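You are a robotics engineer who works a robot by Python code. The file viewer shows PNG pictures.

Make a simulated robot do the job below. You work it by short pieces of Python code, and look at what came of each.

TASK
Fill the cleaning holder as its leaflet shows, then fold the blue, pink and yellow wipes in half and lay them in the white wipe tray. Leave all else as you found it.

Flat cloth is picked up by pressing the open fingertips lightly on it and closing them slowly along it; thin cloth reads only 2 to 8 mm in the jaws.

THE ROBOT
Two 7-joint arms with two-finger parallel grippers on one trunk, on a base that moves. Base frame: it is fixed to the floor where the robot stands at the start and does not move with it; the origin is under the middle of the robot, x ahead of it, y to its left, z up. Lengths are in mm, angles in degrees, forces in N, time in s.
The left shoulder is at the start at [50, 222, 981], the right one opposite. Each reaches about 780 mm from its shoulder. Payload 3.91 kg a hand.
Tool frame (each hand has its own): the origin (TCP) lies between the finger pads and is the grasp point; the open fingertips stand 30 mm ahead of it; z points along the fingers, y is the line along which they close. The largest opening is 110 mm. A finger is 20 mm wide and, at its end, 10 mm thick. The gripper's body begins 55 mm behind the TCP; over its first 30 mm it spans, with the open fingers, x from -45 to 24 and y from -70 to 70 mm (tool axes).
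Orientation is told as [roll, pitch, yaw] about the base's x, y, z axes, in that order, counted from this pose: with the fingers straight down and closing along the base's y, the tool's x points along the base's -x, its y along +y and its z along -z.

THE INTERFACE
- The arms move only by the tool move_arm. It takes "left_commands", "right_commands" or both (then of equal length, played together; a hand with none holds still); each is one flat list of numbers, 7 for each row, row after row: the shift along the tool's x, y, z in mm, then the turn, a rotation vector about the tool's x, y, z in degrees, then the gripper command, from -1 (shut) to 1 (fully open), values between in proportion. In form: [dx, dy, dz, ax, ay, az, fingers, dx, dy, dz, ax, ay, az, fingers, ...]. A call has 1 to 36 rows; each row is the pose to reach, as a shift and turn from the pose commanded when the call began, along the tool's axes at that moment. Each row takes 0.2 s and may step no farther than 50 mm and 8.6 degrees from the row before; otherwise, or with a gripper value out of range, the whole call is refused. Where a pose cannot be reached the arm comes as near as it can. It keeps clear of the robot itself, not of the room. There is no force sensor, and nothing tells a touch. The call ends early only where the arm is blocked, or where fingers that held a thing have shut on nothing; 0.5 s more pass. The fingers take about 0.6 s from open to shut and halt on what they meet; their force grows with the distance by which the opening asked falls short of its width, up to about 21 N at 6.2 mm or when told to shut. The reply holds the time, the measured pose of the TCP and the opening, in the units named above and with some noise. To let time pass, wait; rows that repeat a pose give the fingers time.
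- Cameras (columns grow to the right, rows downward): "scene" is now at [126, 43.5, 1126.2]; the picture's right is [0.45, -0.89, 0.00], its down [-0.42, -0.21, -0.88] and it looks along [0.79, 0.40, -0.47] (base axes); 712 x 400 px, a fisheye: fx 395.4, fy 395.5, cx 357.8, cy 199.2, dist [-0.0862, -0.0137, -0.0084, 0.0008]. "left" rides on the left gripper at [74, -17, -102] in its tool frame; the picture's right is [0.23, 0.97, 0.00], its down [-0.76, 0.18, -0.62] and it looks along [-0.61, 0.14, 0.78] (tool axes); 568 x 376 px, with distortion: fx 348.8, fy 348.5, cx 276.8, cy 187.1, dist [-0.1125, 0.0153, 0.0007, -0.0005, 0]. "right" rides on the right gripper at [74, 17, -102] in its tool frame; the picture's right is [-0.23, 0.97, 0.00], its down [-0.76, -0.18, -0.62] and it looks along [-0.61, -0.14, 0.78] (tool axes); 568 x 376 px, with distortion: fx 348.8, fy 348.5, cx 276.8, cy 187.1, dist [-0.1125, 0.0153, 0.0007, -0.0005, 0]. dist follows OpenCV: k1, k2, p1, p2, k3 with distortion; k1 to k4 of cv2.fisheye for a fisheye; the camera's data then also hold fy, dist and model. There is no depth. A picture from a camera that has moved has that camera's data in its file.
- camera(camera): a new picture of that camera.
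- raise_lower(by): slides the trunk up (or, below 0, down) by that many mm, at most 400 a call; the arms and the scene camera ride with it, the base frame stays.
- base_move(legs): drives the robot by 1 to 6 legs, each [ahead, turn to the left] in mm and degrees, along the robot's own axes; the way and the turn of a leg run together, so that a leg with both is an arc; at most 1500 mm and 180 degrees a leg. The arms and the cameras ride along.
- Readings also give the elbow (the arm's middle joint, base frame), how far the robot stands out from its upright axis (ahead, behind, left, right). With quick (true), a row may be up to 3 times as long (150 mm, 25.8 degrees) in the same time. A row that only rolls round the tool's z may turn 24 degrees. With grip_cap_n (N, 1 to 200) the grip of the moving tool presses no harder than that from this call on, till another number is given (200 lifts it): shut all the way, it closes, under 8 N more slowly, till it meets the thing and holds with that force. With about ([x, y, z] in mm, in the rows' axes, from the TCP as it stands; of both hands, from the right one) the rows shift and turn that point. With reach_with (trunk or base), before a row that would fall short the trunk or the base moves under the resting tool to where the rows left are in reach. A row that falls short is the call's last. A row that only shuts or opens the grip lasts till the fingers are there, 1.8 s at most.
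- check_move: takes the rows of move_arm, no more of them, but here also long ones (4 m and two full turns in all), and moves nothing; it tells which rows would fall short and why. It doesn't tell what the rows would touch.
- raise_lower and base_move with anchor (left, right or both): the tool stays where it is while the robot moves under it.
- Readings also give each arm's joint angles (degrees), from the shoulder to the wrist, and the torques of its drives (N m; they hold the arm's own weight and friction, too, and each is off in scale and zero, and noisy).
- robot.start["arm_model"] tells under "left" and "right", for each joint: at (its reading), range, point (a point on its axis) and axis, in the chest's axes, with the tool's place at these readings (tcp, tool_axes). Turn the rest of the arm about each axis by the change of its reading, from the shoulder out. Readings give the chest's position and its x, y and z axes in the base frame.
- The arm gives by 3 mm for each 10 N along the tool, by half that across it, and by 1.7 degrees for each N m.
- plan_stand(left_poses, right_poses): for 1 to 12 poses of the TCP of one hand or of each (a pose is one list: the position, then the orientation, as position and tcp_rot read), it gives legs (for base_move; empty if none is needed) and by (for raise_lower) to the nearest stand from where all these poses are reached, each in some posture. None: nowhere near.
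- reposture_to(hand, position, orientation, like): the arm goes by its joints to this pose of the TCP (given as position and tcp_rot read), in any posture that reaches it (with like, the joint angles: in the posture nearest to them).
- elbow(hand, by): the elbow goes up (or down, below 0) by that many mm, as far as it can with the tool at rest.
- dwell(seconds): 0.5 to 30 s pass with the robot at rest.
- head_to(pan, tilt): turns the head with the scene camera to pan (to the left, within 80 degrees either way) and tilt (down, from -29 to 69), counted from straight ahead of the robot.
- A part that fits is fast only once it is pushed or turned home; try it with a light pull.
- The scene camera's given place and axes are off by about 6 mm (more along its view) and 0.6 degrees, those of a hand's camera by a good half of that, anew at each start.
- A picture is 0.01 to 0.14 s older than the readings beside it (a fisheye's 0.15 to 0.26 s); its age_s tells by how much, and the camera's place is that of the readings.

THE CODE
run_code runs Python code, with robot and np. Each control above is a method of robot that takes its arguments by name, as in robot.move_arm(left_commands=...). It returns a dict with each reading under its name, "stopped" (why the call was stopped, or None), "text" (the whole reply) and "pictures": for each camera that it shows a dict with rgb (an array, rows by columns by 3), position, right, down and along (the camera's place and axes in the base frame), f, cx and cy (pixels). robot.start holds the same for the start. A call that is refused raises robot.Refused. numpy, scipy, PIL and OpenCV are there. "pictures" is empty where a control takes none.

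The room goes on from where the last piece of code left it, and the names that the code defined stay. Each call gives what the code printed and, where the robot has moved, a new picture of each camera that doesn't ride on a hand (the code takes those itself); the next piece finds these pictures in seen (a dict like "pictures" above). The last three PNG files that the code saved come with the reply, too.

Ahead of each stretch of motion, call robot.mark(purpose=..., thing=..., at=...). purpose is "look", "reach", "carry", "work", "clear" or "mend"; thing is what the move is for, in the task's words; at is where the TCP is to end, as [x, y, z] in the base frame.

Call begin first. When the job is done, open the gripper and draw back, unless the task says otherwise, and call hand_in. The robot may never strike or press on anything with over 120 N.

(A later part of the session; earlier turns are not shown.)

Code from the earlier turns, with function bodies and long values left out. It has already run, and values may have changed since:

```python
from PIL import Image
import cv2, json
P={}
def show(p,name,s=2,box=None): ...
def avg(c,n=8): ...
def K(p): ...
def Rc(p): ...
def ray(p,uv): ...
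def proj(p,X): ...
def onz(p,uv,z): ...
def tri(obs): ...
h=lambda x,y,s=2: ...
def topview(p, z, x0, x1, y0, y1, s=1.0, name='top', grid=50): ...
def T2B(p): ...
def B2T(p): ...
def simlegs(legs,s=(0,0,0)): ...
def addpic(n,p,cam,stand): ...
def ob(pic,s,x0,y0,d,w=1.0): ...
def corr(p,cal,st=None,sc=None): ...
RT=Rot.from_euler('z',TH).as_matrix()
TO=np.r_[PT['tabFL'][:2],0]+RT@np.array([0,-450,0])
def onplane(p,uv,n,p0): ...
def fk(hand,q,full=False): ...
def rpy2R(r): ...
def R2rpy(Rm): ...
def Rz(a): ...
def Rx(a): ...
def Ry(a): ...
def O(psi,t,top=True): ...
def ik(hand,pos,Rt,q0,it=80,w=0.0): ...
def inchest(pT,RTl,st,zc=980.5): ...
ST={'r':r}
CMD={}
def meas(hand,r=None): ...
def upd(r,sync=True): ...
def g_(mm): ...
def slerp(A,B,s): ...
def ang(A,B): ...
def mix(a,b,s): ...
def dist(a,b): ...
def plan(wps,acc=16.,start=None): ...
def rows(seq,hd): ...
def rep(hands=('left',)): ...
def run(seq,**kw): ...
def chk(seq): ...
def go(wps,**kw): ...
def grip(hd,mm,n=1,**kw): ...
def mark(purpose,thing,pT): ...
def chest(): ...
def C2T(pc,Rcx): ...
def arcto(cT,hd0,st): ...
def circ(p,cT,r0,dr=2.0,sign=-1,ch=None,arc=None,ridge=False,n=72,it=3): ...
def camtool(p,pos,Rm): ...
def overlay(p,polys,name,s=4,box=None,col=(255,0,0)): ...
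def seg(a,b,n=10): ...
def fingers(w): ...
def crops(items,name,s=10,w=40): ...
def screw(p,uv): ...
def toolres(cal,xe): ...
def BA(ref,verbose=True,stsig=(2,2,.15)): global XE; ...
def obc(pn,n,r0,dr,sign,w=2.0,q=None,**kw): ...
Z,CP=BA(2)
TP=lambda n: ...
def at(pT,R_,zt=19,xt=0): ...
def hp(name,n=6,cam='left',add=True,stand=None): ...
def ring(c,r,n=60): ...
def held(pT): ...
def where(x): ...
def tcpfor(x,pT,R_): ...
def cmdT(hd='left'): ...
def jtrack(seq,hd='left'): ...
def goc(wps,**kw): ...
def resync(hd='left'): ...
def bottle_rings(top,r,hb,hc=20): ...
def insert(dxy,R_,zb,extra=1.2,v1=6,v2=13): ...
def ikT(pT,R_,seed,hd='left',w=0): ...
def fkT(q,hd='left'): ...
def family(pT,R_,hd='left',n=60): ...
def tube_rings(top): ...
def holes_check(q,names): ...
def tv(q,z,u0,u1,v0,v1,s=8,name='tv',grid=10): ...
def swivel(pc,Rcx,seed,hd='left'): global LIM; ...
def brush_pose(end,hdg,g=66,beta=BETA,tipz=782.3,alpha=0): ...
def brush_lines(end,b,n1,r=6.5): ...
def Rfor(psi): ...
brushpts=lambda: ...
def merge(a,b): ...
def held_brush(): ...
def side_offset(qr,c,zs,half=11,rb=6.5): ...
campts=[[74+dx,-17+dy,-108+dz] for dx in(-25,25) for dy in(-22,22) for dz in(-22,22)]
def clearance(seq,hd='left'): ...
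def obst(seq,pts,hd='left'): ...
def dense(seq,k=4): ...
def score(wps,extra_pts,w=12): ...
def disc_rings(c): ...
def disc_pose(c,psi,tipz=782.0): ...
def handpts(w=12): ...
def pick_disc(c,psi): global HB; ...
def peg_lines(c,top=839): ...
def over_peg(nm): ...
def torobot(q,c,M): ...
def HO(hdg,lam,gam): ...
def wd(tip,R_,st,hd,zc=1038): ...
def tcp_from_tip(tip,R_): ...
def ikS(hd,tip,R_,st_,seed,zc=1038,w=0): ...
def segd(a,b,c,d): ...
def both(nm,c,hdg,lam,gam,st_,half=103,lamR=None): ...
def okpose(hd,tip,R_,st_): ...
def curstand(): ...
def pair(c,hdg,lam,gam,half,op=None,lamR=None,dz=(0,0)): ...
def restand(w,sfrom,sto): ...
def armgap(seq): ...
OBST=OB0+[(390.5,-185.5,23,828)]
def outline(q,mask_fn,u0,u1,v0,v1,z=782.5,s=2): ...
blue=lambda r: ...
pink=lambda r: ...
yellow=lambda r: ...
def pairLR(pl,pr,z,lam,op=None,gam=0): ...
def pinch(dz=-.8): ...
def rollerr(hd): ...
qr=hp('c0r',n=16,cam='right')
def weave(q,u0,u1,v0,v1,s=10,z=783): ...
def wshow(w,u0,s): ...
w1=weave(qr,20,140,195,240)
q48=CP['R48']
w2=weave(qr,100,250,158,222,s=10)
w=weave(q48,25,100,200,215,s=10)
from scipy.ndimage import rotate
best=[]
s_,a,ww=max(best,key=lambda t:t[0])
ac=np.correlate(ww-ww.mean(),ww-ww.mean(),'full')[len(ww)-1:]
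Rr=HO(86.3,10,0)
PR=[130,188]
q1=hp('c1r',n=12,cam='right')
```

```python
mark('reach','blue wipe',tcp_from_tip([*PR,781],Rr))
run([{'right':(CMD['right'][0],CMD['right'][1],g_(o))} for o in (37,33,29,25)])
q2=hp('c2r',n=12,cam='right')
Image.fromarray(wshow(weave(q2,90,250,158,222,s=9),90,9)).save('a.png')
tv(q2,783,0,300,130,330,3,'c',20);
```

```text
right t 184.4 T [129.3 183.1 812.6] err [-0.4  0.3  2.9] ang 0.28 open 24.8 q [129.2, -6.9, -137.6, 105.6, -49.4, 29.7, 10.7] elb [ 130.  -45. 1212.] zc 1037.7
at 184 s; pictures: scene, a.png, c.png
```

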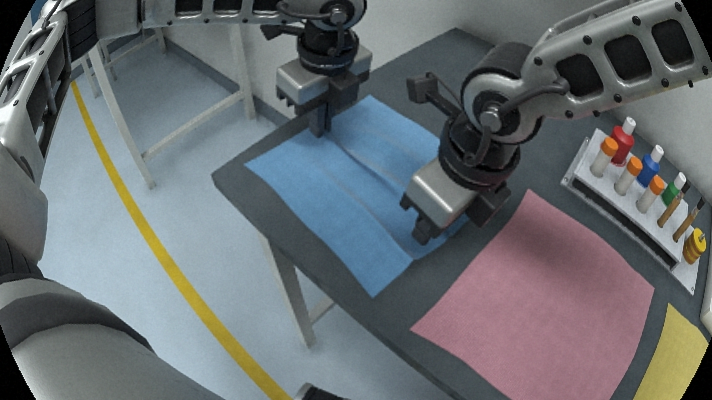

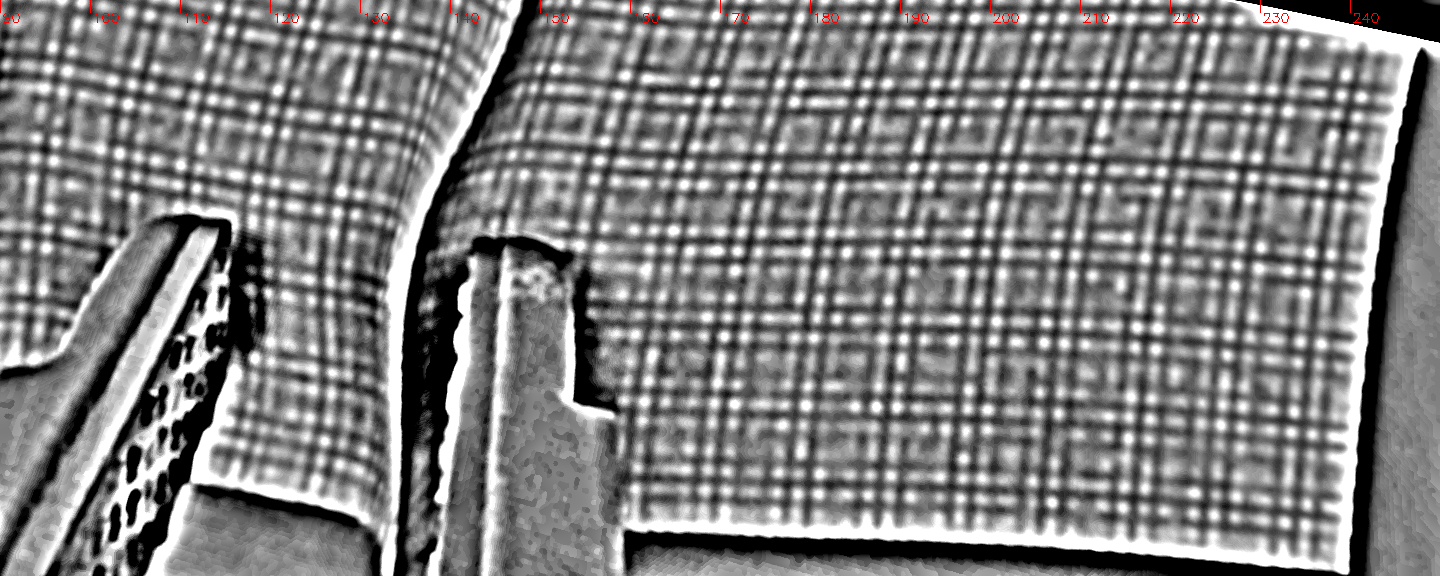

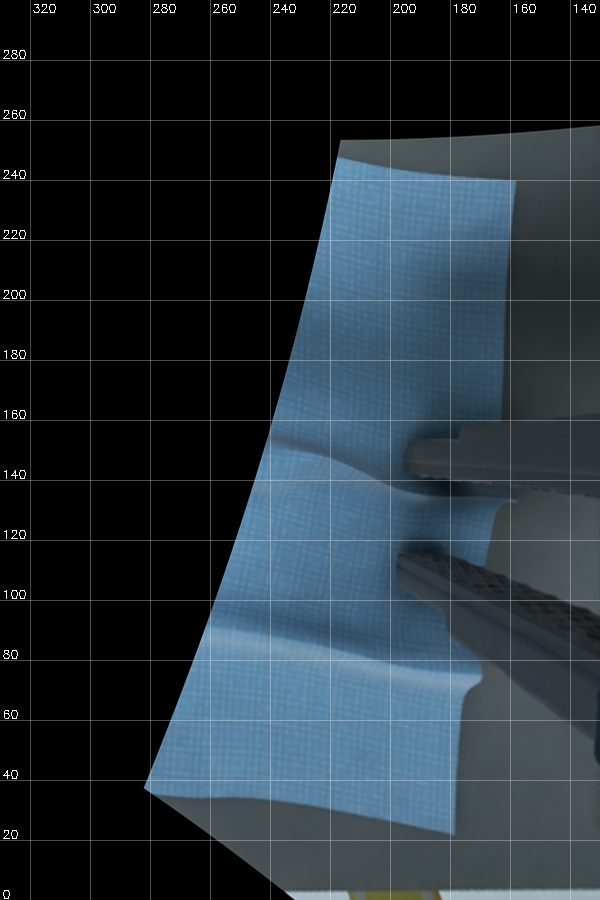

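```python
run([{'right':(CMD['right'][0],CMD['right'][1],g_(o))} for o in (21,17,13,7,0,0)])
q3=hp('c3r',n=12,cam='right')
Image.fromarray(wshow(weave(q3,10,250,150,240,s=6),10,6)).save('a.png')
tv(q3,783,0,300,130,330,3,'c',20);
qs=hp('c3s',cam='scene'); tv(qs,783,-20,320,100,470,3,'b',20);
```

```text
right t 186.4 T [129.7 182.7 813. ] err [ 0.1 -0.1  3.3] ang 0.36 open 7.6 q [129.6, -7.0, -137.8, 106.0, -49.8, 29.3, 10.9] elb [ 128.  -45. 1213.] zc 1037.7
at 186 s; pictures: scene, a.png, c.png, b.png
```

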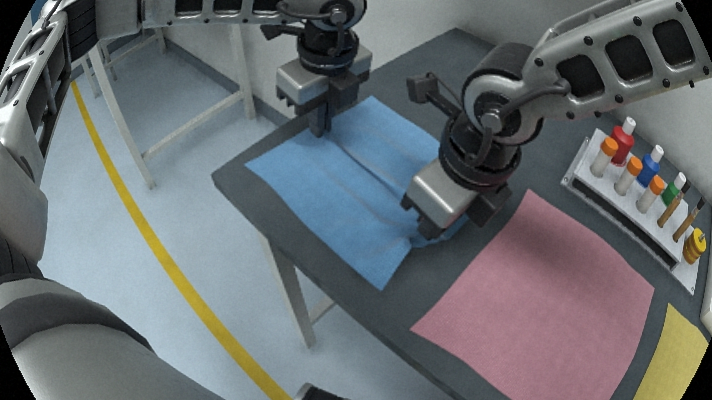

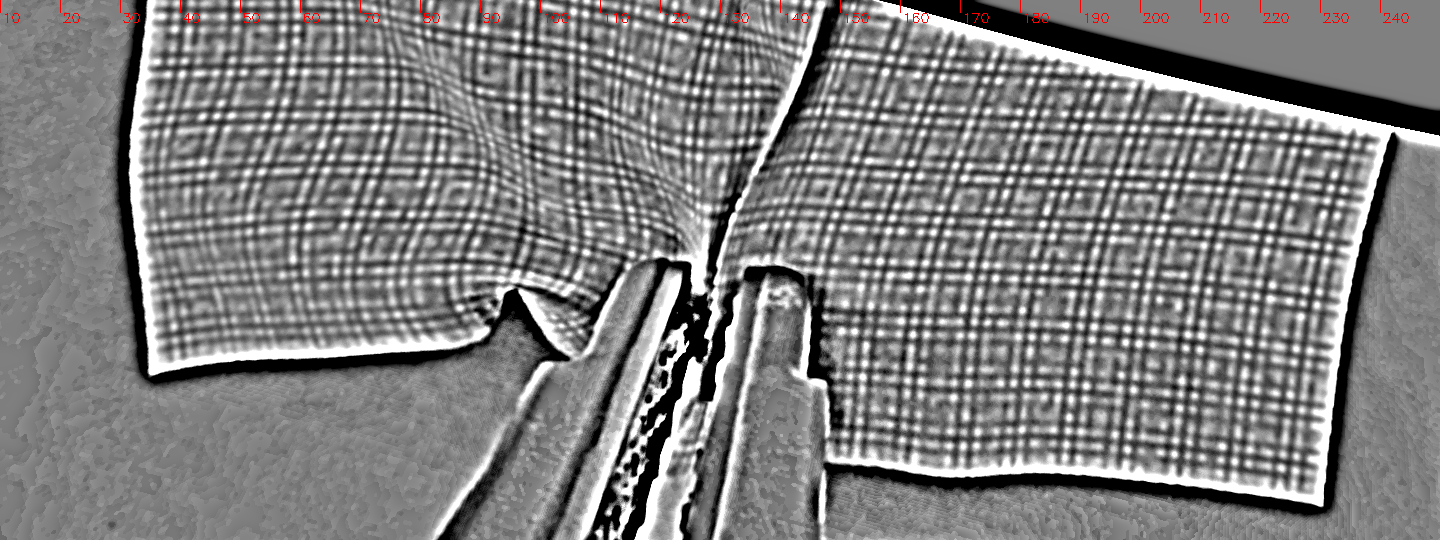

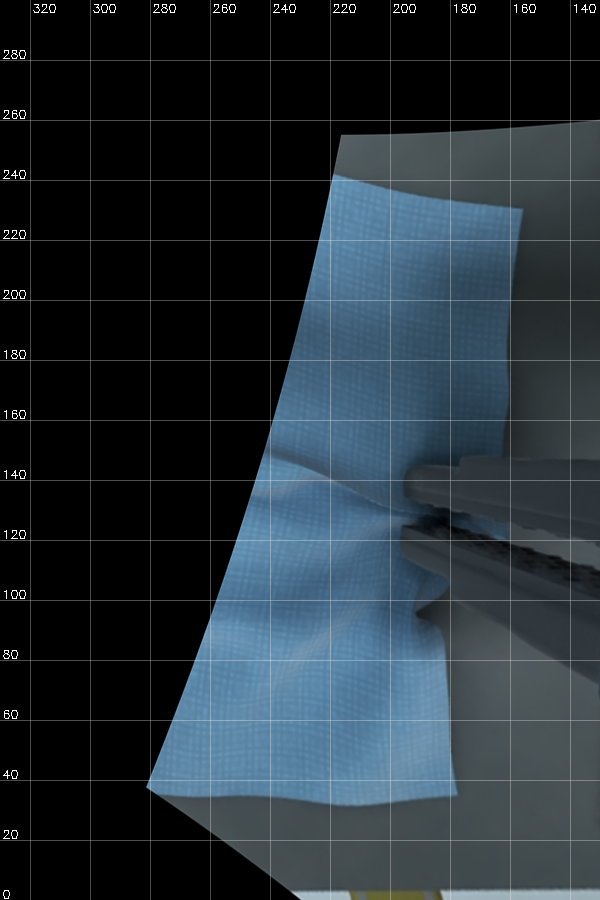

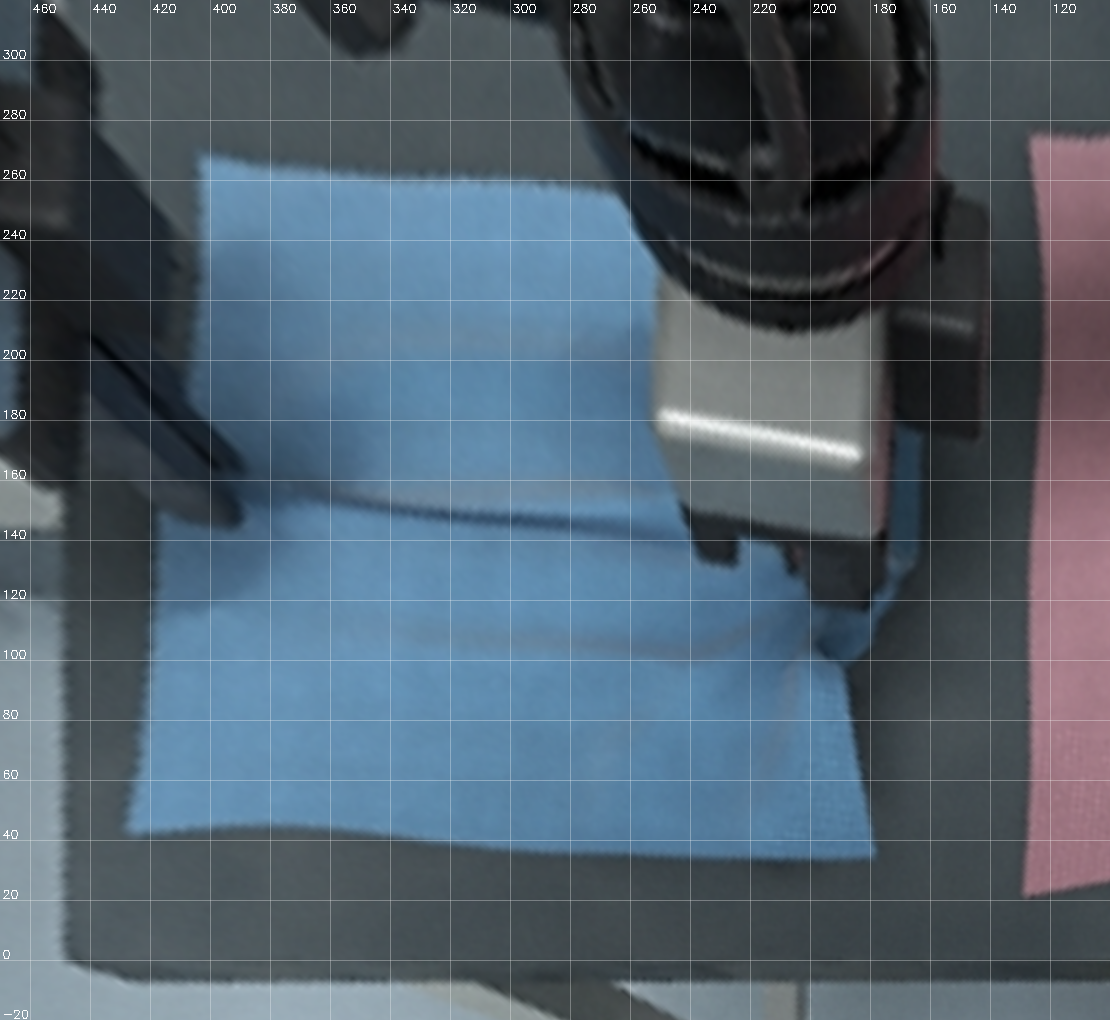

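```python
print(OBST, campts)
print(curstand()); print(ST['r']['text'])
am=robot.start['arm_model']
for hd in('left','right'): print(hd,[j['range'] for j in am[hd]['joints']] if 'joints' in am[hd] else am[hd])
```

```text
[(354, 52.6, 12, 872), (354, 6.6, 12, 872), (354, -39.4, 12, 872), (422, 37.4, 21, 886), (422, -29.5, 18, 880), (422.6, -90.7, 15, 872), (391.5, -184.5, 5, 840), (354.2, -83.5, 8, 909), (354.2, -123.3, 8, 909), (390.5, -185.5, 23, 828)] [[49, -39, -130], [49, -39, -86], [49, 5, -130], [49, 5, -86], [99, -39, -130], [99, -39, -86], [99, 5, -130], [99, 5, -86]]
(np.float64(-201.36121832121654), np.float64(12.055637766437815), np.float64(21.251209934063336))
t: 186.4
left_position: [496.2, 641.5, 812.5]
left_tcp_rot: [0.3, 10.0, -83.6]
left_opening: 2.3
left_joint angles: [99.2, 43.2, -109.5, 99.7, -94.3, 80.9, 121.8]
left_joint torques: [11.18, -0.67, 5.18, 0.87, -0.06, 0.23, -0.09]
left_elbow: [235.0, 703.0, 1068.0]
right_position: [506.4, 430.7, 813.0]
right_tcp_rot: [0.2, 10.3, -83.8]
right_opening: 7.6
right_joint angles: [129.6, -7.0, -137.8, 106.0, -49.8, 29.3, 10.9]
right_joint torques: [10.19, 2.65, 1.04, -2.02, -0.15, -0.11, 0.01]
right_elbow: [543.0, 206.0, 1213.0]
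right joints allow a turn about the tool's z of: [180.0, -200.0]
trunk travel left (down, up): [-280.0, 203.0]
robot x, y, heading: [208.7, 207.9, 31.3]
stands out: [530.0, 290.0, 480.0, 290.0]
chest position: [209.2, 206.2, 1037.7]
chest axes: [[0.8567, 0.5158, 0.0007], [-0.5158, 0.8567, 0.0002], [-0.0005, -0.0005, 1.0]]
head pan, tilt: [22.0, 52.1]
left {'at': [19.03, 114.37, 0.38, 118.54, 120.29, -96.02, 26.09], 'range': [[-66.0, 170.0], [-23.0, 147.0], [-147.0, 147.0], [2.0, 144.0], [-164.0, 164.0], [-115.0, 115.0], [-172.0, 172.0]], 'point': [[50.0, 157.8, 0.0], [50.0, 222.2, 0.0], [38.0, 303.6, 34.8], [28.8, 493.3, 122.7], [117.8, 468.9, 142.4], [292.7, 383.2, 163.0], [292.7, 383.2, 108.0]], 'axis': [[0.0, -1.0, 0.0], [0.9453, 0.0, 0.3261], [0.1345, -0.9109, -0.3901], [0.3033, 0.4126, -0.8589], [-0.893, 0.4376, -0.1051], [-0.4401, -0.8979, 0.0005], [0.0, 0.0005, 1.0]], 'slides': [False, False, False, False, False, False, False], 'tcp': [292.7, 383.1, -27.0], 'tool_axes': [[-1.0, 0.0003, 0.0], [0.0003, 1.0, -0.0005], [0.0, -0.0005, -1.0]]}
right {'at': [134.0, 7.75, -102.04, 73.76, -46.96, 97.77, -115.96], 'range': [[-66.0, 170.0], [-23.0, 147.0], [-147.0, 147.0], [2.0, 144.0], [-164.0, 164.0], [-115.0, 115.0], [-172.0, 172.0]], 'point': [[50.0, -157.8, 0.0], [50.0, -222.2, 0.0], [113.6, -234.3, 61.5], [266.9, -243.0, 203.7], [318.9, -168.7, 229.8], [403.0, 6.1, 256.5], [403.1, 6.1, 201.5]], 'axis': [[0.0, -1.0, 0.0], [0.6946, 0.0, -0.7194], [0.7128, -0.1348, 0.6883], [-0.6591, 0.2067, 0.7231], [0.4296, 0.8927, 0.1364], [-0.901, 0.4338, -0.0014], [0.0017, 0.0004, -1.0]], 'slides': [False, False, False, False, False, False, False], 'tcp': [403.3, 6.2, 66.5], 'tool_axes': [[-1.0, -0.0044, -0.0017], [-0.0044, 1.0, 0.0004], [0.0017, 0.0004, -1.0]]}
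at 186 s; pictures: none, as the robot has not moved
```

```python
print([k for k in P if k[0]=='s'])
print(B2T(np.array([0,0,0.])))
def bodygap(st_):
    M=Rz(st_[2])[:2,:2]; c=np.array(st_[:2])
    def poly(pts): 
        pts=np.array(pts,float); return np.vstack([np.linspace(pts[i],pts[(i+1)%len(pts)],25) for i in range(len(pts))])@M.T+c
    low=np.vstack([poly([[200,160],[200,-160],[-290,-160],[-290,160]]),poly([[110,240],[110,-240],[-110,-240],[-110,240]])])
    dl=min(np.linalg.norm(np.maximum(0,np.maximum(np.array(lo)-low,low-np.array(hi))),axis=1).min() for lo,hi in[([33,-530],[70,-408]),([33,408],[70,450])])
    tr=poly([[85,160],[85,-160],[-120,-160],[-120,160]])
    return round(dl),round(-tr[:,0].max())
res=[]
for uc in(-150,-160,-170,-185,-200):
  for vc in range(-200,-400,-15):
    for hd_ in range(-30,11,4):
        st_=(uc,vc,hd_); g=bodygap(st_)
        if g[0]<25 or g[1]<28: continue
        for lam in range(10,46,2):
            if okpose('left',[546,-420,900],HO(0,lam,18),st_) : break
        okr=[l for l in range(0,46,5) if all(okpose('right',t,HO(0,l,18),st_) for t in([335,-420,890],[335,-315,792],[335,-300,860]))]
        if okr: res.append((lam,st_,g,okr[0],okr[-1]))
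res.sort(key=lambda t:t[0])
for r_ in res[:40]: print(r_)
```

```text
['scene', 's1', 's2', 's3', 's4', 's5', 's6', 's7', 's8', 's9', 's11', 's13', 's16', 's20', 's23', 's26', 's45', 's46', 's47', 's49', 's50']
[-442.61 -155.53    0.  ]
(28, (-160, -260, -18), (29, 30), 40, 45)
(32, (-160, -245, -18), (34, 30), 35, 45)
(32, (-170, -230, -22), (55, 31), 40, 45)
(32, (-170, -260, -18), (39, 40), 45, 45)
(32, (-170, -290, -14), (26, 49), 45, 45)
(34, (-160, -230, -18), (39, 30), 25, 45)
(34, (-170, -245, -18), (43, 40), 35, 45)
(34, (-170, -275, -14), (29, 49), 35, 45)
(36, (-170, -215, -22), (61, 31), 35, 45)
(36, (-185, -230, -22), (69, 46), 45, 45)
(36, (-185, -260, -18), (53, 55), 45, 45)
(38, (-160, -215, -18), (43, 30), 20, 45)
(38, (-160, -245, -14), (27, 39), 20, 45)
(38, (-170, -230, -18), (48, 40), 25, 45)
(38, (-170, -260, -14), (33, 49), 30, 45)
(38, (-185, -200, -26), (87, 38), 45, 45)
(40, (-170, -200, -22), (66, 31), 25, 45)
(40, (-185, -215, -22), (75, 46), 35, 45)
(40, (-185, -245, -18), (58, 55), 40, 45)
(40, (-185, -275, -14), (44, 64), 40, 45)
(40, (-185, -305, -10), (33, 74), 40, 45)
(42, (-150, -215, -14), (25, 29), 5, 45)
(42, (-160, -230, -14), (31, 39), 15, 45)
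(42, (-170, -215, -18), (53, 40), 20, 45)
(42, (-170, -245, -14), (36, 49), 20, 45)
(42, (-185, -335, -6), (25, 84), 45, 45)
(42, (-200, -230, -22), (83, 61), 45, 45)
(44, (-150, -200, -14), (28, 29), 0, 45)
(44, (-150, -200, -6), (28, 49), 0, 45)
(44, (-150, -200, -2), (41, 59), 0, 45)
(44, (-150, -200, 2), (54, 59), 0, 45)
(44, (-150, -200, 6), (49, 49), 0, 45)
(44, (-150, -200, 10), (33, 39), 0, 45)
(44, (-150, -215, -2), (26, 59), 0, 45)
(44, (-150, -215, 2), (39, 59), 0, 45)
(44, (-150, -215, 6), (49, 49), 0, 45)
(44, (-150, -215, 10), (33, 39), 0, 45)
(44, (-150, -230, 6), (36, 49), 0, 45)
(44, (-150, -230, 10), (33, 39), 0, 45)
(44, (-150, -245, 10), (33, 39), 0, 45)
at 186 s; pictures: none, as the robot has not moved
```

```python
def rimgap(tip,R_,op=20):
    pts=[]
    for sy in(1,-1):
        for x in(-10,0,10):
            for z in np.arange(30,-56,-5): pts.append([x,sy*(op/2+np.interp(-z,[-30,-8,20,55],[10,17,17,22])),z])
    pts+=[[x,y,z] for x in np.linspace(-45,24,10) for y in np.linspace(-57,57,15) for z in(-55,-70,-85)]
    X=tcp_from_tip(tip,R_)+np.array(pts,float)@R_.T
    bx=[([298,-438,780],[303,-260,814.5]),([593,-438,780],[598,-260,814.5]),([298,-265,780],[598,-260,814.5]),([298,-438,780],[598,-433,814.5])]
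    g=[round(np.linalg.norm(np.maximum(0,np.maximum(np.array(lo)-X,X-np.array(hi))),axis=1).min()) for lo,hi in bx]
    o=min(np.hypot(np.maximum(np.hypot(X[:,0]-u,X[:,1]-v)-r_,0),np.maximum(X[:,2]-zt_,0)).min() for u,v,r_,zt_ in OBST)
    return g,round(o),round(X[:,2].min())
for lam in(20,30,36):
  for gam in(10,18,25):
    print(lam,gam,'L',rimgap([546,-308,793],HO(0,lam,gam)),'R',rimgap([337,-318,793],HO(0,lam,gam)))
def two(nm,tl,tr,lL,gL,lR,gR,st_):
    ql,el,pl=ikS('left',np.array(tl,float),HO(0,lL,gL),st_,[100,40,-105,70,-95,80,70]); qr_,er,pr=ikS('right',np.array(tr,float),HO(0,lR,gR),st_,[125,0,-135,95,-50,40,-60])
    print(nm,'L',ql.round(0),round(el,1),round(wd(tl,HO(0,lL,gL),st_,'left')),'R',qr_.round(0),round(er,1),okpose('right',tr,HO(0,lR,gR),st_),'elb',pl[3].round(0),pr[3].round(0),'gap',round(segd(pl[3],pl[5],pr[3],pr[5])),round(segd(pl[1],pl[3],pr[3],pr[5])))
for st_ in[(-160,-235,-18),(-160,-250,-18),(-168,-230,-21)]:
    print(st_,bodygap(st_))
    two('td',[546,-408,900],[337,-412,890],30,32,28,15,st_)
    two('mid',[546,-360,850],[337,-365,843],30,25,28,15,st_)
    two('end',[546,-308,793],[337,-318,793],30,18,28,12,st_)
    two('out',[520,-295,850],[310,-310,850],30,18,28,12,st_)
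```

```text
20 10 L ([173, 38, 12, 95], 79, 786) R ([13, 247, 21, 92], 75, 786)
20 18 L ([171, 38, 7, 105], 70, 784) R ([11, 247, 17, 95], 64, 784)
20 25 L ([170, 38, 3, 105], 63, 781) R ([9, 247, 12, 95], 55, 781)
30 10 L ([154, 38, 12, 87], 64, 785) R ([6, 247, 21, 88], 84, 785)
30 18 L ([152, 38, 7, 97], 55, 782) R ([4, 247, 17, 94], 74, 782)
30 25 L ([151, 38, 3, 105], 49, 780) R ([2, 247, 11, 95], 67, 780)
36 10 L ([144, 39, 12, 82], 56, 784) R ([2, 248, 21, 86], 89, 784)
36 18 L ([142, 39, 7, 91], 48, 781) R ([0, 248, 16, 93], 81, 781)
36 25 L ([142, 39, 2, 100], 44, 779) R ([0, 248, 11, 94], 74, 779)
(-160, -235, -18) (37, 30)
td L [ 94.  13. -93.  49. -96.  49.  66.] 0.0 550 R [ 141.  -10. -146.   94.  -62.   37.   56.] 0.1 True elb [ 250.  -86. 1056.] [  26. -461. 1252.] gap 191 277
mid L [  92.   19.  -97.   56. -100.   50.   68.] 0.0 537 R [ 136.  -20. -146.   91.  -64.   36.   65.] 0.1 True elb [ 254.  -56. 1044.] [  48. -420. 1225.] gap 179 259
end L [  89.   23. -101.   60. -104.   49.   68.] 0.0 528 R [ 125.  -22. -142.   86.  -76.   39.   77.] 0.1 True elb [ 254.  -31. 1027.] [  76. -416. 1182.] gap 174 250
out L [  95.   30. -101.   73. -105.   56.   73.] 0.0 495 R [ 139.  -22. -139.   93.  -64.   38.   72.] 0.1 True elb [ 251.    3. 1060.] [  37. -403. 1232.] gap 188 264
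(-160, -250, -18) (32, 30)
td L [ 94.  16. -93.  53. -97.  49.  67.] 0.0 543 R [ 141.  -13. -146.   93.  -59.   37.   56.] 0.1 True elb [ 252.  -84. 1057.] [  26. -460. 1252.] gap 192 279
mid L [  92.   21.  -97.   59. -100.   50.   68.] 0.0 530 R [ 136.  -22. -145.   89.  -62.   36.   65.] 0.1 True elb [ 254.  -56. 1044.] [  47. -423. 1223.] gap 179 259
end L [  89.   26. -101.   62. -105.   49.   68.] 0.0 522 R [ 123.  -22. -139.   84.  -78.   43.   77.] 0.1 True elb [ 254.  -32. 1028.] [  81. -432. 1173.] gap 174 248
out L [  96.   32. -101.   75. -105.   55.   72.] 0.0 489 R [ 137.  -22. -136.   91.  -67.   42.   74.] 0.2 True elb [ 248.    1. 1060.] [  43. -419. 1226.] gap 187 259
(-168, -230, -21) (51, 31)
td L [ 94.  16. -93.  50. -97.  49.  67.] 0.0 548 R [ 139.  -14. -146.   89.  -58.   37.   51.] 0.0 True elb [ 253.  -84. 1057.] [  15. -452. 1244.] gap 192 279
mid L [  92.   22.  -97.   57. -100.   50.   68.] 0.0 534 R [ 134.  -22. -146.   86.  -61.   36.   60.] 0.1 True elb [ 256.  -55. 1044.] [  36. -416. 1215.] gap 180 262
end L [  89.   27. -102.   61. -105.   49.   69.] 0.0 525 R [ 121.  -22. -138.   81.  -78.   43.   73.] 0.1 True elb [ 256.  -30. 1028.] [  67. -426. 1166.] gap 175 251
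out L [  96.   33. -101.   74. -105.   56.   73.] 0.0 492 R [ 135.  -22. -136.   88.  -66.   41.   69.] 0.2 True elb [ 252.    4. 1060.] [  31. -411. 1220.] gap 188 264
at 186 s; pictures: none, as the robot has not moved
```

```python
ims=[P[k]['rgb'] for k in ['scene','s1','s2','s3','s4','s5']]
Image.fromarray(np.vstack([np.hstack(ims[i:i+2]) for i in(0,2,4)])).save('a.png')
```

```text
at 186 s; pictures: a.png
```

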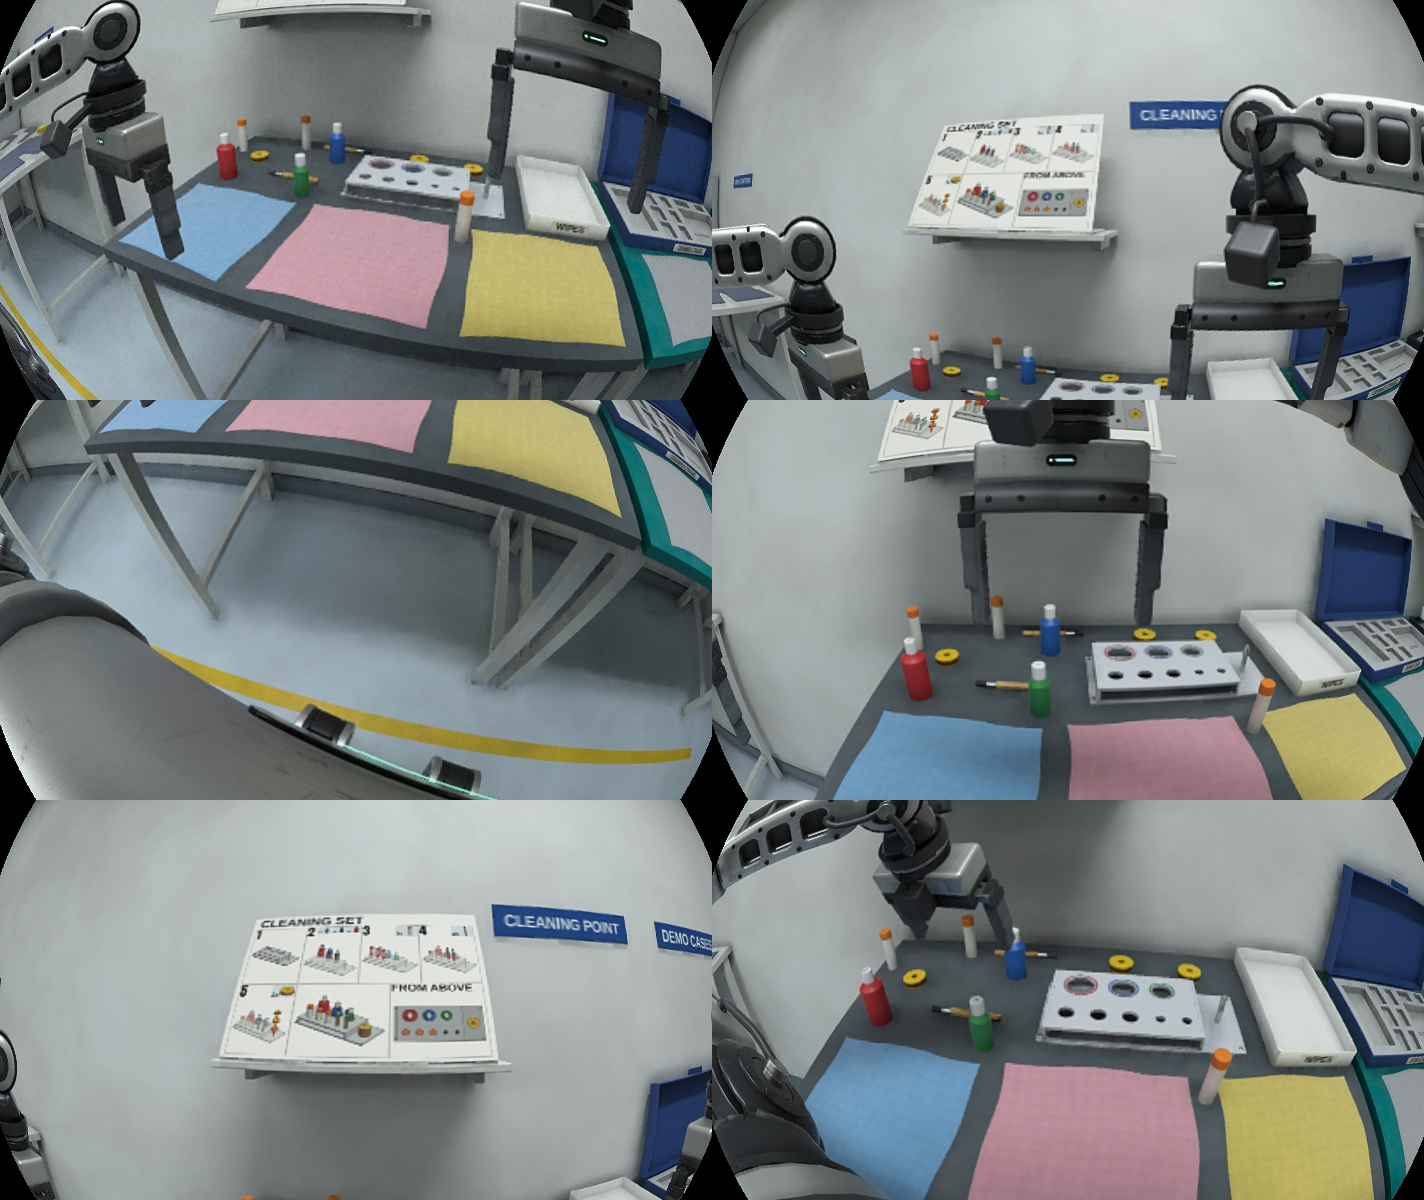

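```python
def swivels(hd,tip,R_,st_,zc=1038):
    out=[]
    for q1,q3 in[(130,-135),(110,-115),(95,-95),(80,-75),(65,-55)]:
        q,e,pts=ikS(hd,np.array(tip,float),R_,st_,[q1,5,q3,90,-85,60,60],zc)
        out.append((q.round(0).astype(int).tolist(),round(e,1),pts[3].round(0).astype(int).tolist()))
    return out
for st_ in[(-160,-235,-18),(-160,-228,-14),(-155,-215,-15)]:
    print(st_,bodygap(st_),[ (l,round(wd([546,-408,900],HO(0,l,32),st_,'left')),round(wd([546,-308,793],HO(0,l,15),st_,'left'))) for l in(22,26,30,34)])
    for o in swivels('right',[337,-318,793],HO(0,22,10),st_): print('   ',o)
```

```text
(-160, -235, -18) (37, 30) [(22, 572, 554), (26, 560, 542), (30, 550, 531), (34, 541, 521)]
    ([114, -12, -128, 80, -82, 54, 69], np.float64(0.0), [97, -472, 1144])
    ([108, -8, -121, 80, -91, 62, 70], np.float64(0.0), [104, -495, 1119])
    ([101, -4, -112, 80, -100, 70, 69], np.float64(0.0), [109, -514, 1087])
    ([93, -2, -102, 80, -110, 78, 66], np.float64(0.0), [110, -526, 1048])
    ([84, -1, -92, 80, -119, 86, 63], np.float64(0.0), [108, -531, 1009])
(-160, -228, -14) (31, 39) [(22, 591, 572), (26, 580, 561), (30, 569, 550), (34, 560, 540)]
    ([116, -7, -131, 86, -84, 53, 73], np.float64(0.0), [109, -473, 1155])
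    ([109, -2, -122, 86, -93, 61, 73], np.float64(0.0), [116, -498, 1127])
    ([102, 2, -113, 86, -101, 70, 72], np.float64(0.0), [121, -519, 1092])
    ([93, 5, -102, 86, -111, 80, 69], np.float64(0.0), [123, -533, 1049])
    ([84, 6, -91, 86, -120, 88, 65], np.float64(0.0), [120, -538, 1006])
(-155, -215, -15) (32, 31) [(22, 588, 569), (26, 578, 558), (30, 568, 547), (34, 559, 538)]
    ([116, -6, -131, 88, -84, 52, 73], np.float64(0.0), [108, -470, 1157])
    ([110, -1, -122, 88, -93, 61, 73], np.float64(0.0), [115, -496, 1129])
    ([102, 3, -113, 88, -102, 70, 71], np.float64(0.0), [119, -518, 1092])
    ([93, 6, -102, 88, -111, 79, 68], np.float64(0.0), [120, -532, 1049])
    ([84, 7, -91, 88, -120, 88, 64], np.float64(0.0), [117, -536, 1005])
at 186 s; pictures: none, as the robot has not moved
```

```python
S4=curstand()
def rel(st_,x,y,z): return np.r_[Rz(st_[2])[:2,:2]@[x,y]+st_[:2],z]
def tipT(hd): p_,R_=CMD[hd]; return B2T(p_+30*R_[:,2])
tl,tr=tipT('left'),tipT('right'); print(tl,tr,np.linalg.norm(tl-tr)); HALF=np.linalg.norm((tl-tr)[:2])/2-.5
c0=(tl+tr)/2; h0=np.degrees(np.arctan2(*(tl-tr)[1::-1]))
cC=rel(S4,400,95,955)
wps=[dict(pair([*c0[:2],815],h0,10,0,HALF),v=16,b=15),dict(pair([*c0[:2],890],h0,10,0,HALF),v=26,b=40),dict(pair(cC,S4[2]+47,12,0,HALF),v=30)]
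seq=plan(wps); t=chk(seq); print(armgap(seq)); clearance(seq,'left'); clearance(seq,'right')
for hd in('left','right'): print(jtrack(seq,hd)[-1])
assert 'every row is in reach' in t
mark('work','blue wipe',wps[-1]['left'][0])
run(seq)
qs=hp('d0s',cam='scene'); ql=hp('d0l',cam='left'); qr=hp('d0r',cam='right')
Image.fromarray(cv2.resize(qs['rgb'],None,fx=2,fy=2,interpolation=cv2.INTER_CUBIC)).save('a.png')
Image.fromarray(np.hstack([ql['rgb'],qr['rgb']])).save('b.png')
```

```text
[156.  398.  781.7] [130.  188.  780.2] 211.60871910202567
9 rows: every row is in reach
61
gaps {'wrist': 200, 'flange': 196, 'cam': 199, 'bodyA': 186, 'bodyB': 240}
gaps {'wrist': 238, 'flange': 248, 'cam': 238, 'bodyA': 245, 'bodyB': 301}
(array([115.39,  35.26, -98.98,  96.23, -80.42,  97.15, 105.92]), np.float64(2.9908798561525245e-07))
(array([ 155.15,    7.78, -125.62,  115.05,  -34.03,   48.01,   22.52]), np.float64(5.856224754139375e-07))
left t 188.7 T [173.5 337.  984.6] err [-0.2 -0.6  0.3] ang 0.27 open 2.3 q [114.5, 35.4, -97.4, 96.4, -81.0, 98.1, 106.0] elb [ -75.  467. 1140.] zc 1037.1
right t 188.7 T [ 95.4 142.1 984.4] err [-0.3  0.2  0.1] ang 0.16 open 3.0 q [152.5, 9.8, -122.8, 115.1, -38.5, 50.1, 26.4] elb [  75. -156. 1295.] zc 1037.1
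at 189 s; pictures: scene, a.png, b.png
```

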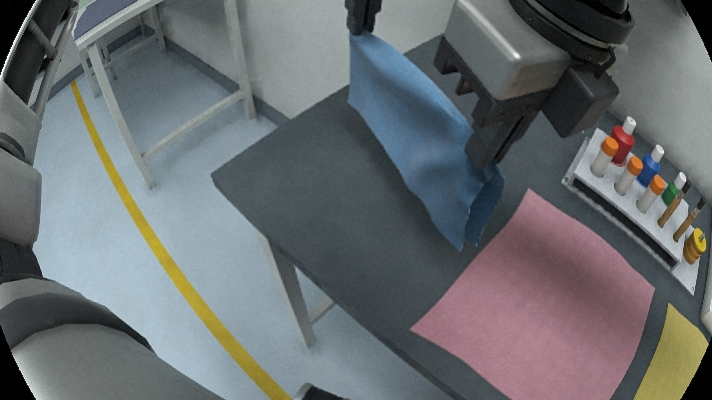

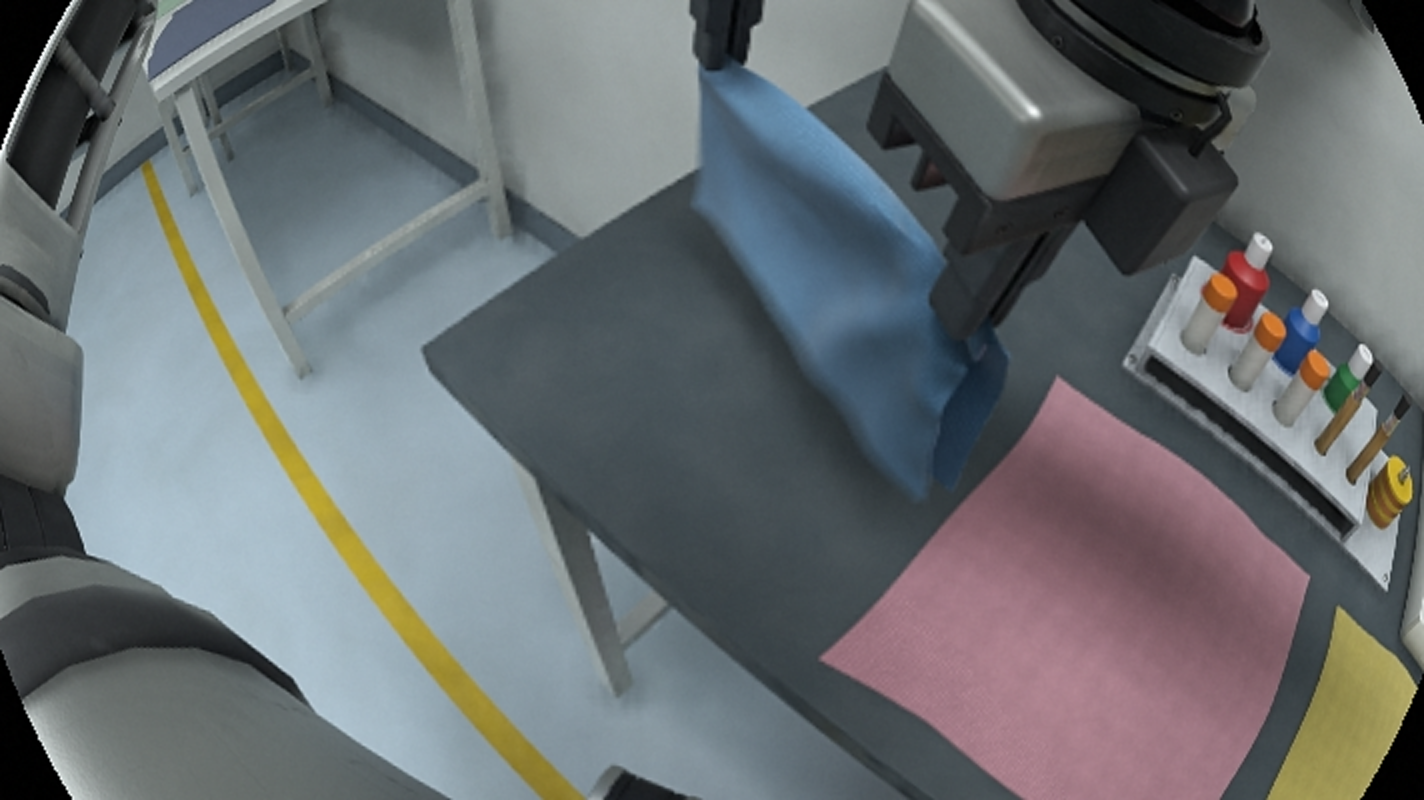

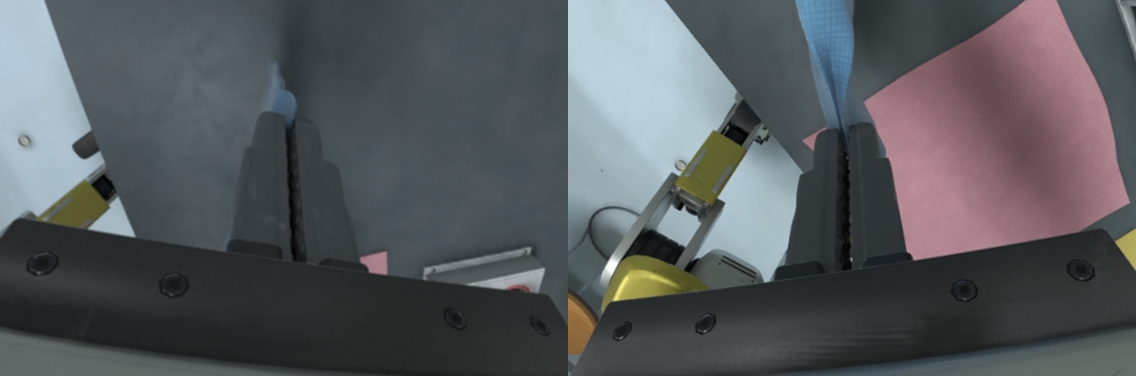

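```python
def vv(q,name='vv',s=3,off=0,x0=-170,x1=170,z0=-150,z1=40):
    """view rectified on the vertical plane through both fingertips (x: toward the left hand)"""
    tl,tr=[B2T(meas(hd)[0]+30*meas(hd)[1][:,2]) for hd in('left','right')]; c=(tl+tr)/2; b=(tl-tr)*[1,1,0]; b/=np.linalg.norm(b); n=np.array([-b[1],b[0],0])
    xs=np.arange(x1,x0,-1/s); zs=np.arange(z1,z0,-1/s); ZZ,XX=np.meshgrid(zs,xs,indexing='ij')
    X=c+off*n+XX.ravel()[:,None]*b+ZZ.ravel()[:,None]*[0,0,1]
    uv=proj(q,X@RT.T+TO).astype(np.float32); im=cv2.remap(q['rgb'],uv[:,0].reshape(XX.shape),uv[:,1].reshape(XX.shape),cv2.INTER_CUBIC)
    for z in range(z0+10,z1,20):
        y=int((z1-z)*s); im[y:y+1]=(im[y:y+1]*.7+77).astype(np.uint8); cv2.putText(im,str(z),(2,y-2),0,.4,(255,255,255),1)
    for x in range(x0+10,x1,20):
        y=int((x1-x)*s); im[:,y:y+1]=(im[:,y:y+1]*.7+77).astype(np.uint8); cv2.putText(im,str(x),(y+2,12),0,.4,(255,255,255),1)
    Image.fromarray(im).save(name+'.png')
qs=hp('d1s',cam='scene',n=3); vv(qs,'a')
from scipy.optimize import fsolve
STRAY=(-162,-235,-18)
def three(s0,s1,hx,r2):
    def legs(x):
        r1,d=x; a1=hx-s0[2]; a3=s1[2]-hx
        return [[-r1*abs(np.radians(a1)),a1],[d,0],[r2*abs(np.radians(a3)),a3]]
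    x=fsolve(lambda x:np.array(simlegs(legs(x),s0)[:2])-s1[:2],[50,150]); return [[round(float(a),1),round(float(b),1)] for a,b in legs(x)]
def sweep(legs,s0):
    out=[]; s=s0
    for d,t in legs:
        out+=[simlegs([[d*k/12,t*k/12]],s) for k in range(1,13)]; s=out[-1]
    return out
S4=curstand(); legs=three(S4,STRAY,-80,125); print(legs)
sw=sweep(legs,S4); print(min(bodygap(s)[0] for s in sw),min(bodygap(s)[1] for s in sw))
w0={hd:(B2T(CMD[hd][0]),RT.T@CMD[hd][1],None) for hd in('left','right')}
for s in sw[::3]: w=restand(w0,S4,s); print(np.round(s),w['left'][0].round(),w['right'][0].round(),bodygap(s))
```

```text
[[-105.0, -101.3], [198.4, 0.0], [135.3, 62.0]]
39 32
[-209.   10.   13.] [209. 277. 984.] [103.  94. 984.] (214, 91)
[-235.   10.  -13.] [257.  72. 984.] [ 83. -47. 984.] (217, 118)
[-259.   21.  -38.] [ 213. -133.  984.] [   5. -167.  984.] (245, 94)
[-275.   41.  -63.] [  85. -300.  984.] [-118. -242.  984.] (216, 94)
[-278.   41.  -80.] [ -33. -390.  984.] [-209. -275.  984.] (210, 106)
[-269.   -8.  -80.] [ -24. -439.  984.] [-201. -324.  984.] (220, 97)
[-261.  -56.  -80.] [ -15. -487.  984.] [-192. -373.  984.] (209, 89)
[-252. -105.  -80.] [  -7. -536.  984.] [-183. -421.  984.] (163, 80)
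[-244. -149.  -75.] [  39. -556.  984.] [-147. -458.  984.] (129, 68)
[-231. -180.  -59.] [ 151. -497.  984.] [ -55. -451.  984.] (131, 50)
[-210. -206.  -44.] [ 242. -410.  984.] [  32. -421.  984.] (115, 38)
[-183. -226.  -28.] [ 307. -301.  984.] [ 108. -368.  984.] (76, 32)
at 190 s; pictures: a.png
```

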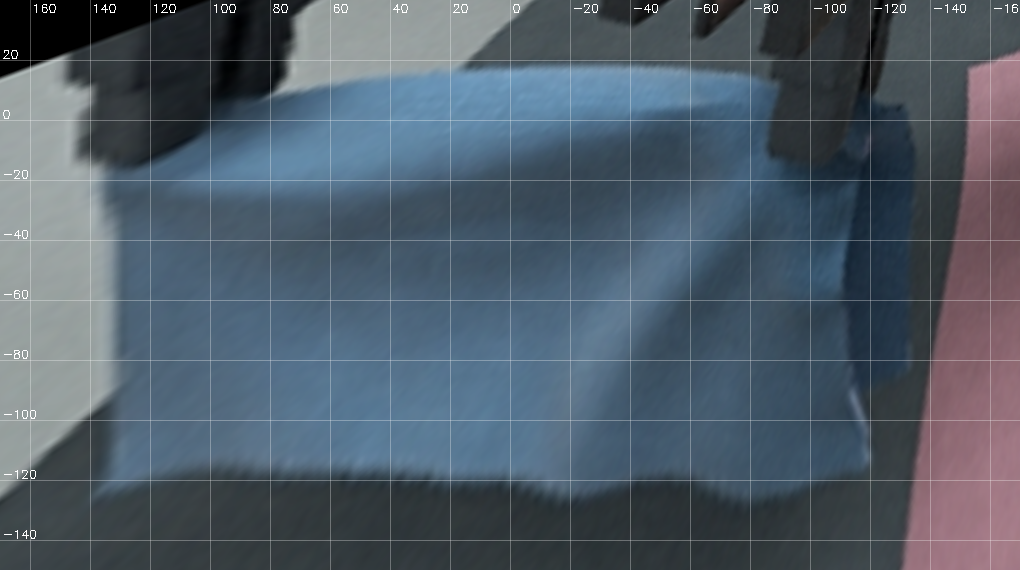

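```python
for z in(0,250,450,600):
    print(z,[B2T(onz(qr,np.array([uv],float),z)).round() for uv in([2,292],[20,315],[5,350])])
Image.fromarray(cv2.resize(qr['rgb'][100:376,0:300],None,fx=4,fy=4,interpolation=cv2.INTER_CUBIC)).save('a.png')
```

```text
0 [array([-1675.,    35.,     0.]), array([-1728.,  -112.,     0.]), array([-2093.,  -232.,     0.])]
250 [array([-1264.,    70.,   250.]), array([-1305.,   -44.,   250.]), array([-1587.,  -137.,   250.])]
450 [array([-936.,   97.,  450.]), array([-967.,   10.,  450.]), array([-1183.,   -61.,   450.])]
600 [array([-690.,  118.,  600.]), array([-714.,   51.,  600.]), array([-880.,   -4.,  600.])]
at 190 s; pictures: a.png
```

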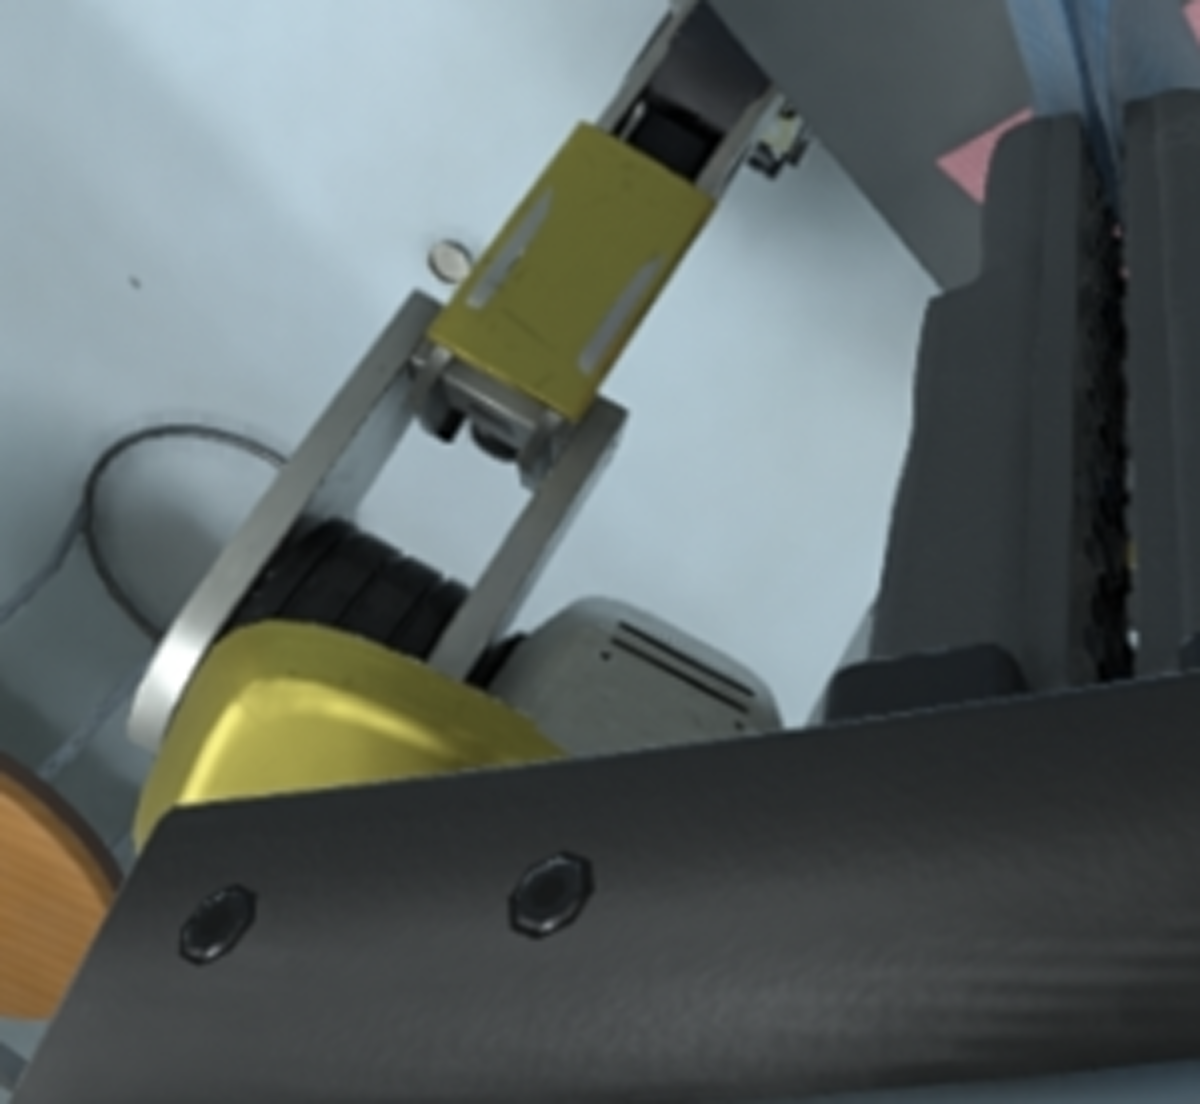

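```python
print(qr['rgb'][320,5], B2T(qr['position']))
hits=[]
for k,p in P.items():
    im=p['rgb'].astype(int); r_,g,b=im[...,0],im[...,1],im[...,2]
    m=((r_>110)&(g>r_*.55)&(g<r_*.75)&(b<r_*.45)&(b>r_*.15)).astype(np.uint8)
    n,lab,stt,cen=cv2.connectedComponentsWithStats(m)
    for i in range(1,n):
        if stt[i,4]>150:
            d=(ray(p,np.array([cen[i]]))[0])@RT
            if d[0]<-.3: hits.append(k); print(k,stt[i],B2T(p['position']).round(),d.round(2))
ims=[P[k]['rgb'] for k in dict.fromkeys(hits) if P[k]['rgb'].shape[1]==568][:6]
while len(ims)%2: ims.append(ims[0]*0)
if ims: Image.fromarray(np.vstack([np.hstack(ims[i:i+2]) for i in range(0,len(ims),2)])).save('a.png')
```

```text
[144 105  57] [ 131.3   187.11 1099.89]
d0r [  0 302  24  51 753] [ 131.  183. 1099.] [-0.87 -0.14 -0.47]
at 190 s; pictures: a.png
```

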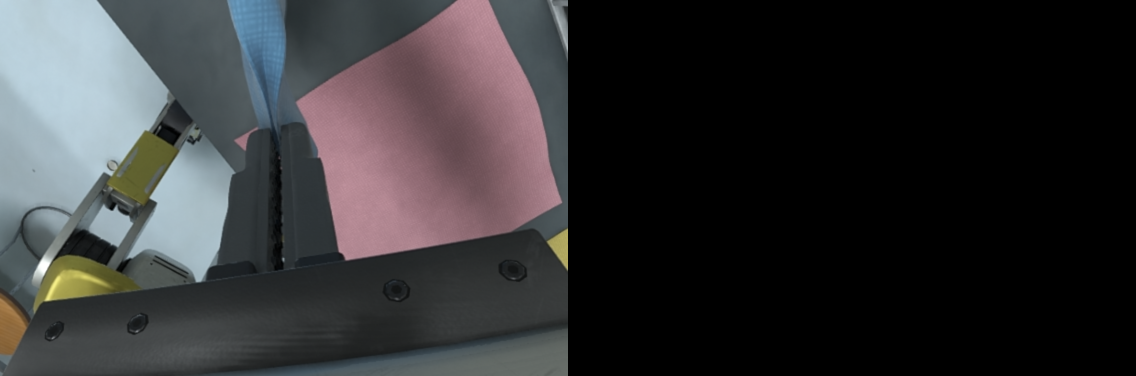

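```python
im=cv2.resize(qr['rgb'],None,fx=2,fy=2,interpolation=cv2.INTER_CUBIC).copy()
S=curstand()
def pt(x,y,z): return T2B(rel(S,x,y,z))
for (x,y),col in[((0,0),(255,0,0)),((0,160),(0,255,0)),((0,-160),(0,0,255)),((-290,0),(255,0,255)),((200,0),(0,255,255))]:
    for z in range(0,1001,100):
        X=pt(x,y,z); c=(X-qr['position'])@Rc(qr).T
        if c[2]>0 and np.hypot(c[0],c[1])/c[2]<1.3:
            uv=proj(qr,X)[0]*2; cv2.circle(im,tuple(uv.astype(int)),3,col,-1); cv2.putText(im,str(z//100),tuple(uv.astype(int)+4),0,.4,col,1)
Image.fromarray(im).save('a.png')
print(qr['model'],qr['dist'])
```

```text
radial [-0.11  0.02  0.   -0.    0.  ]
at 190 s; pictures: a.png
```

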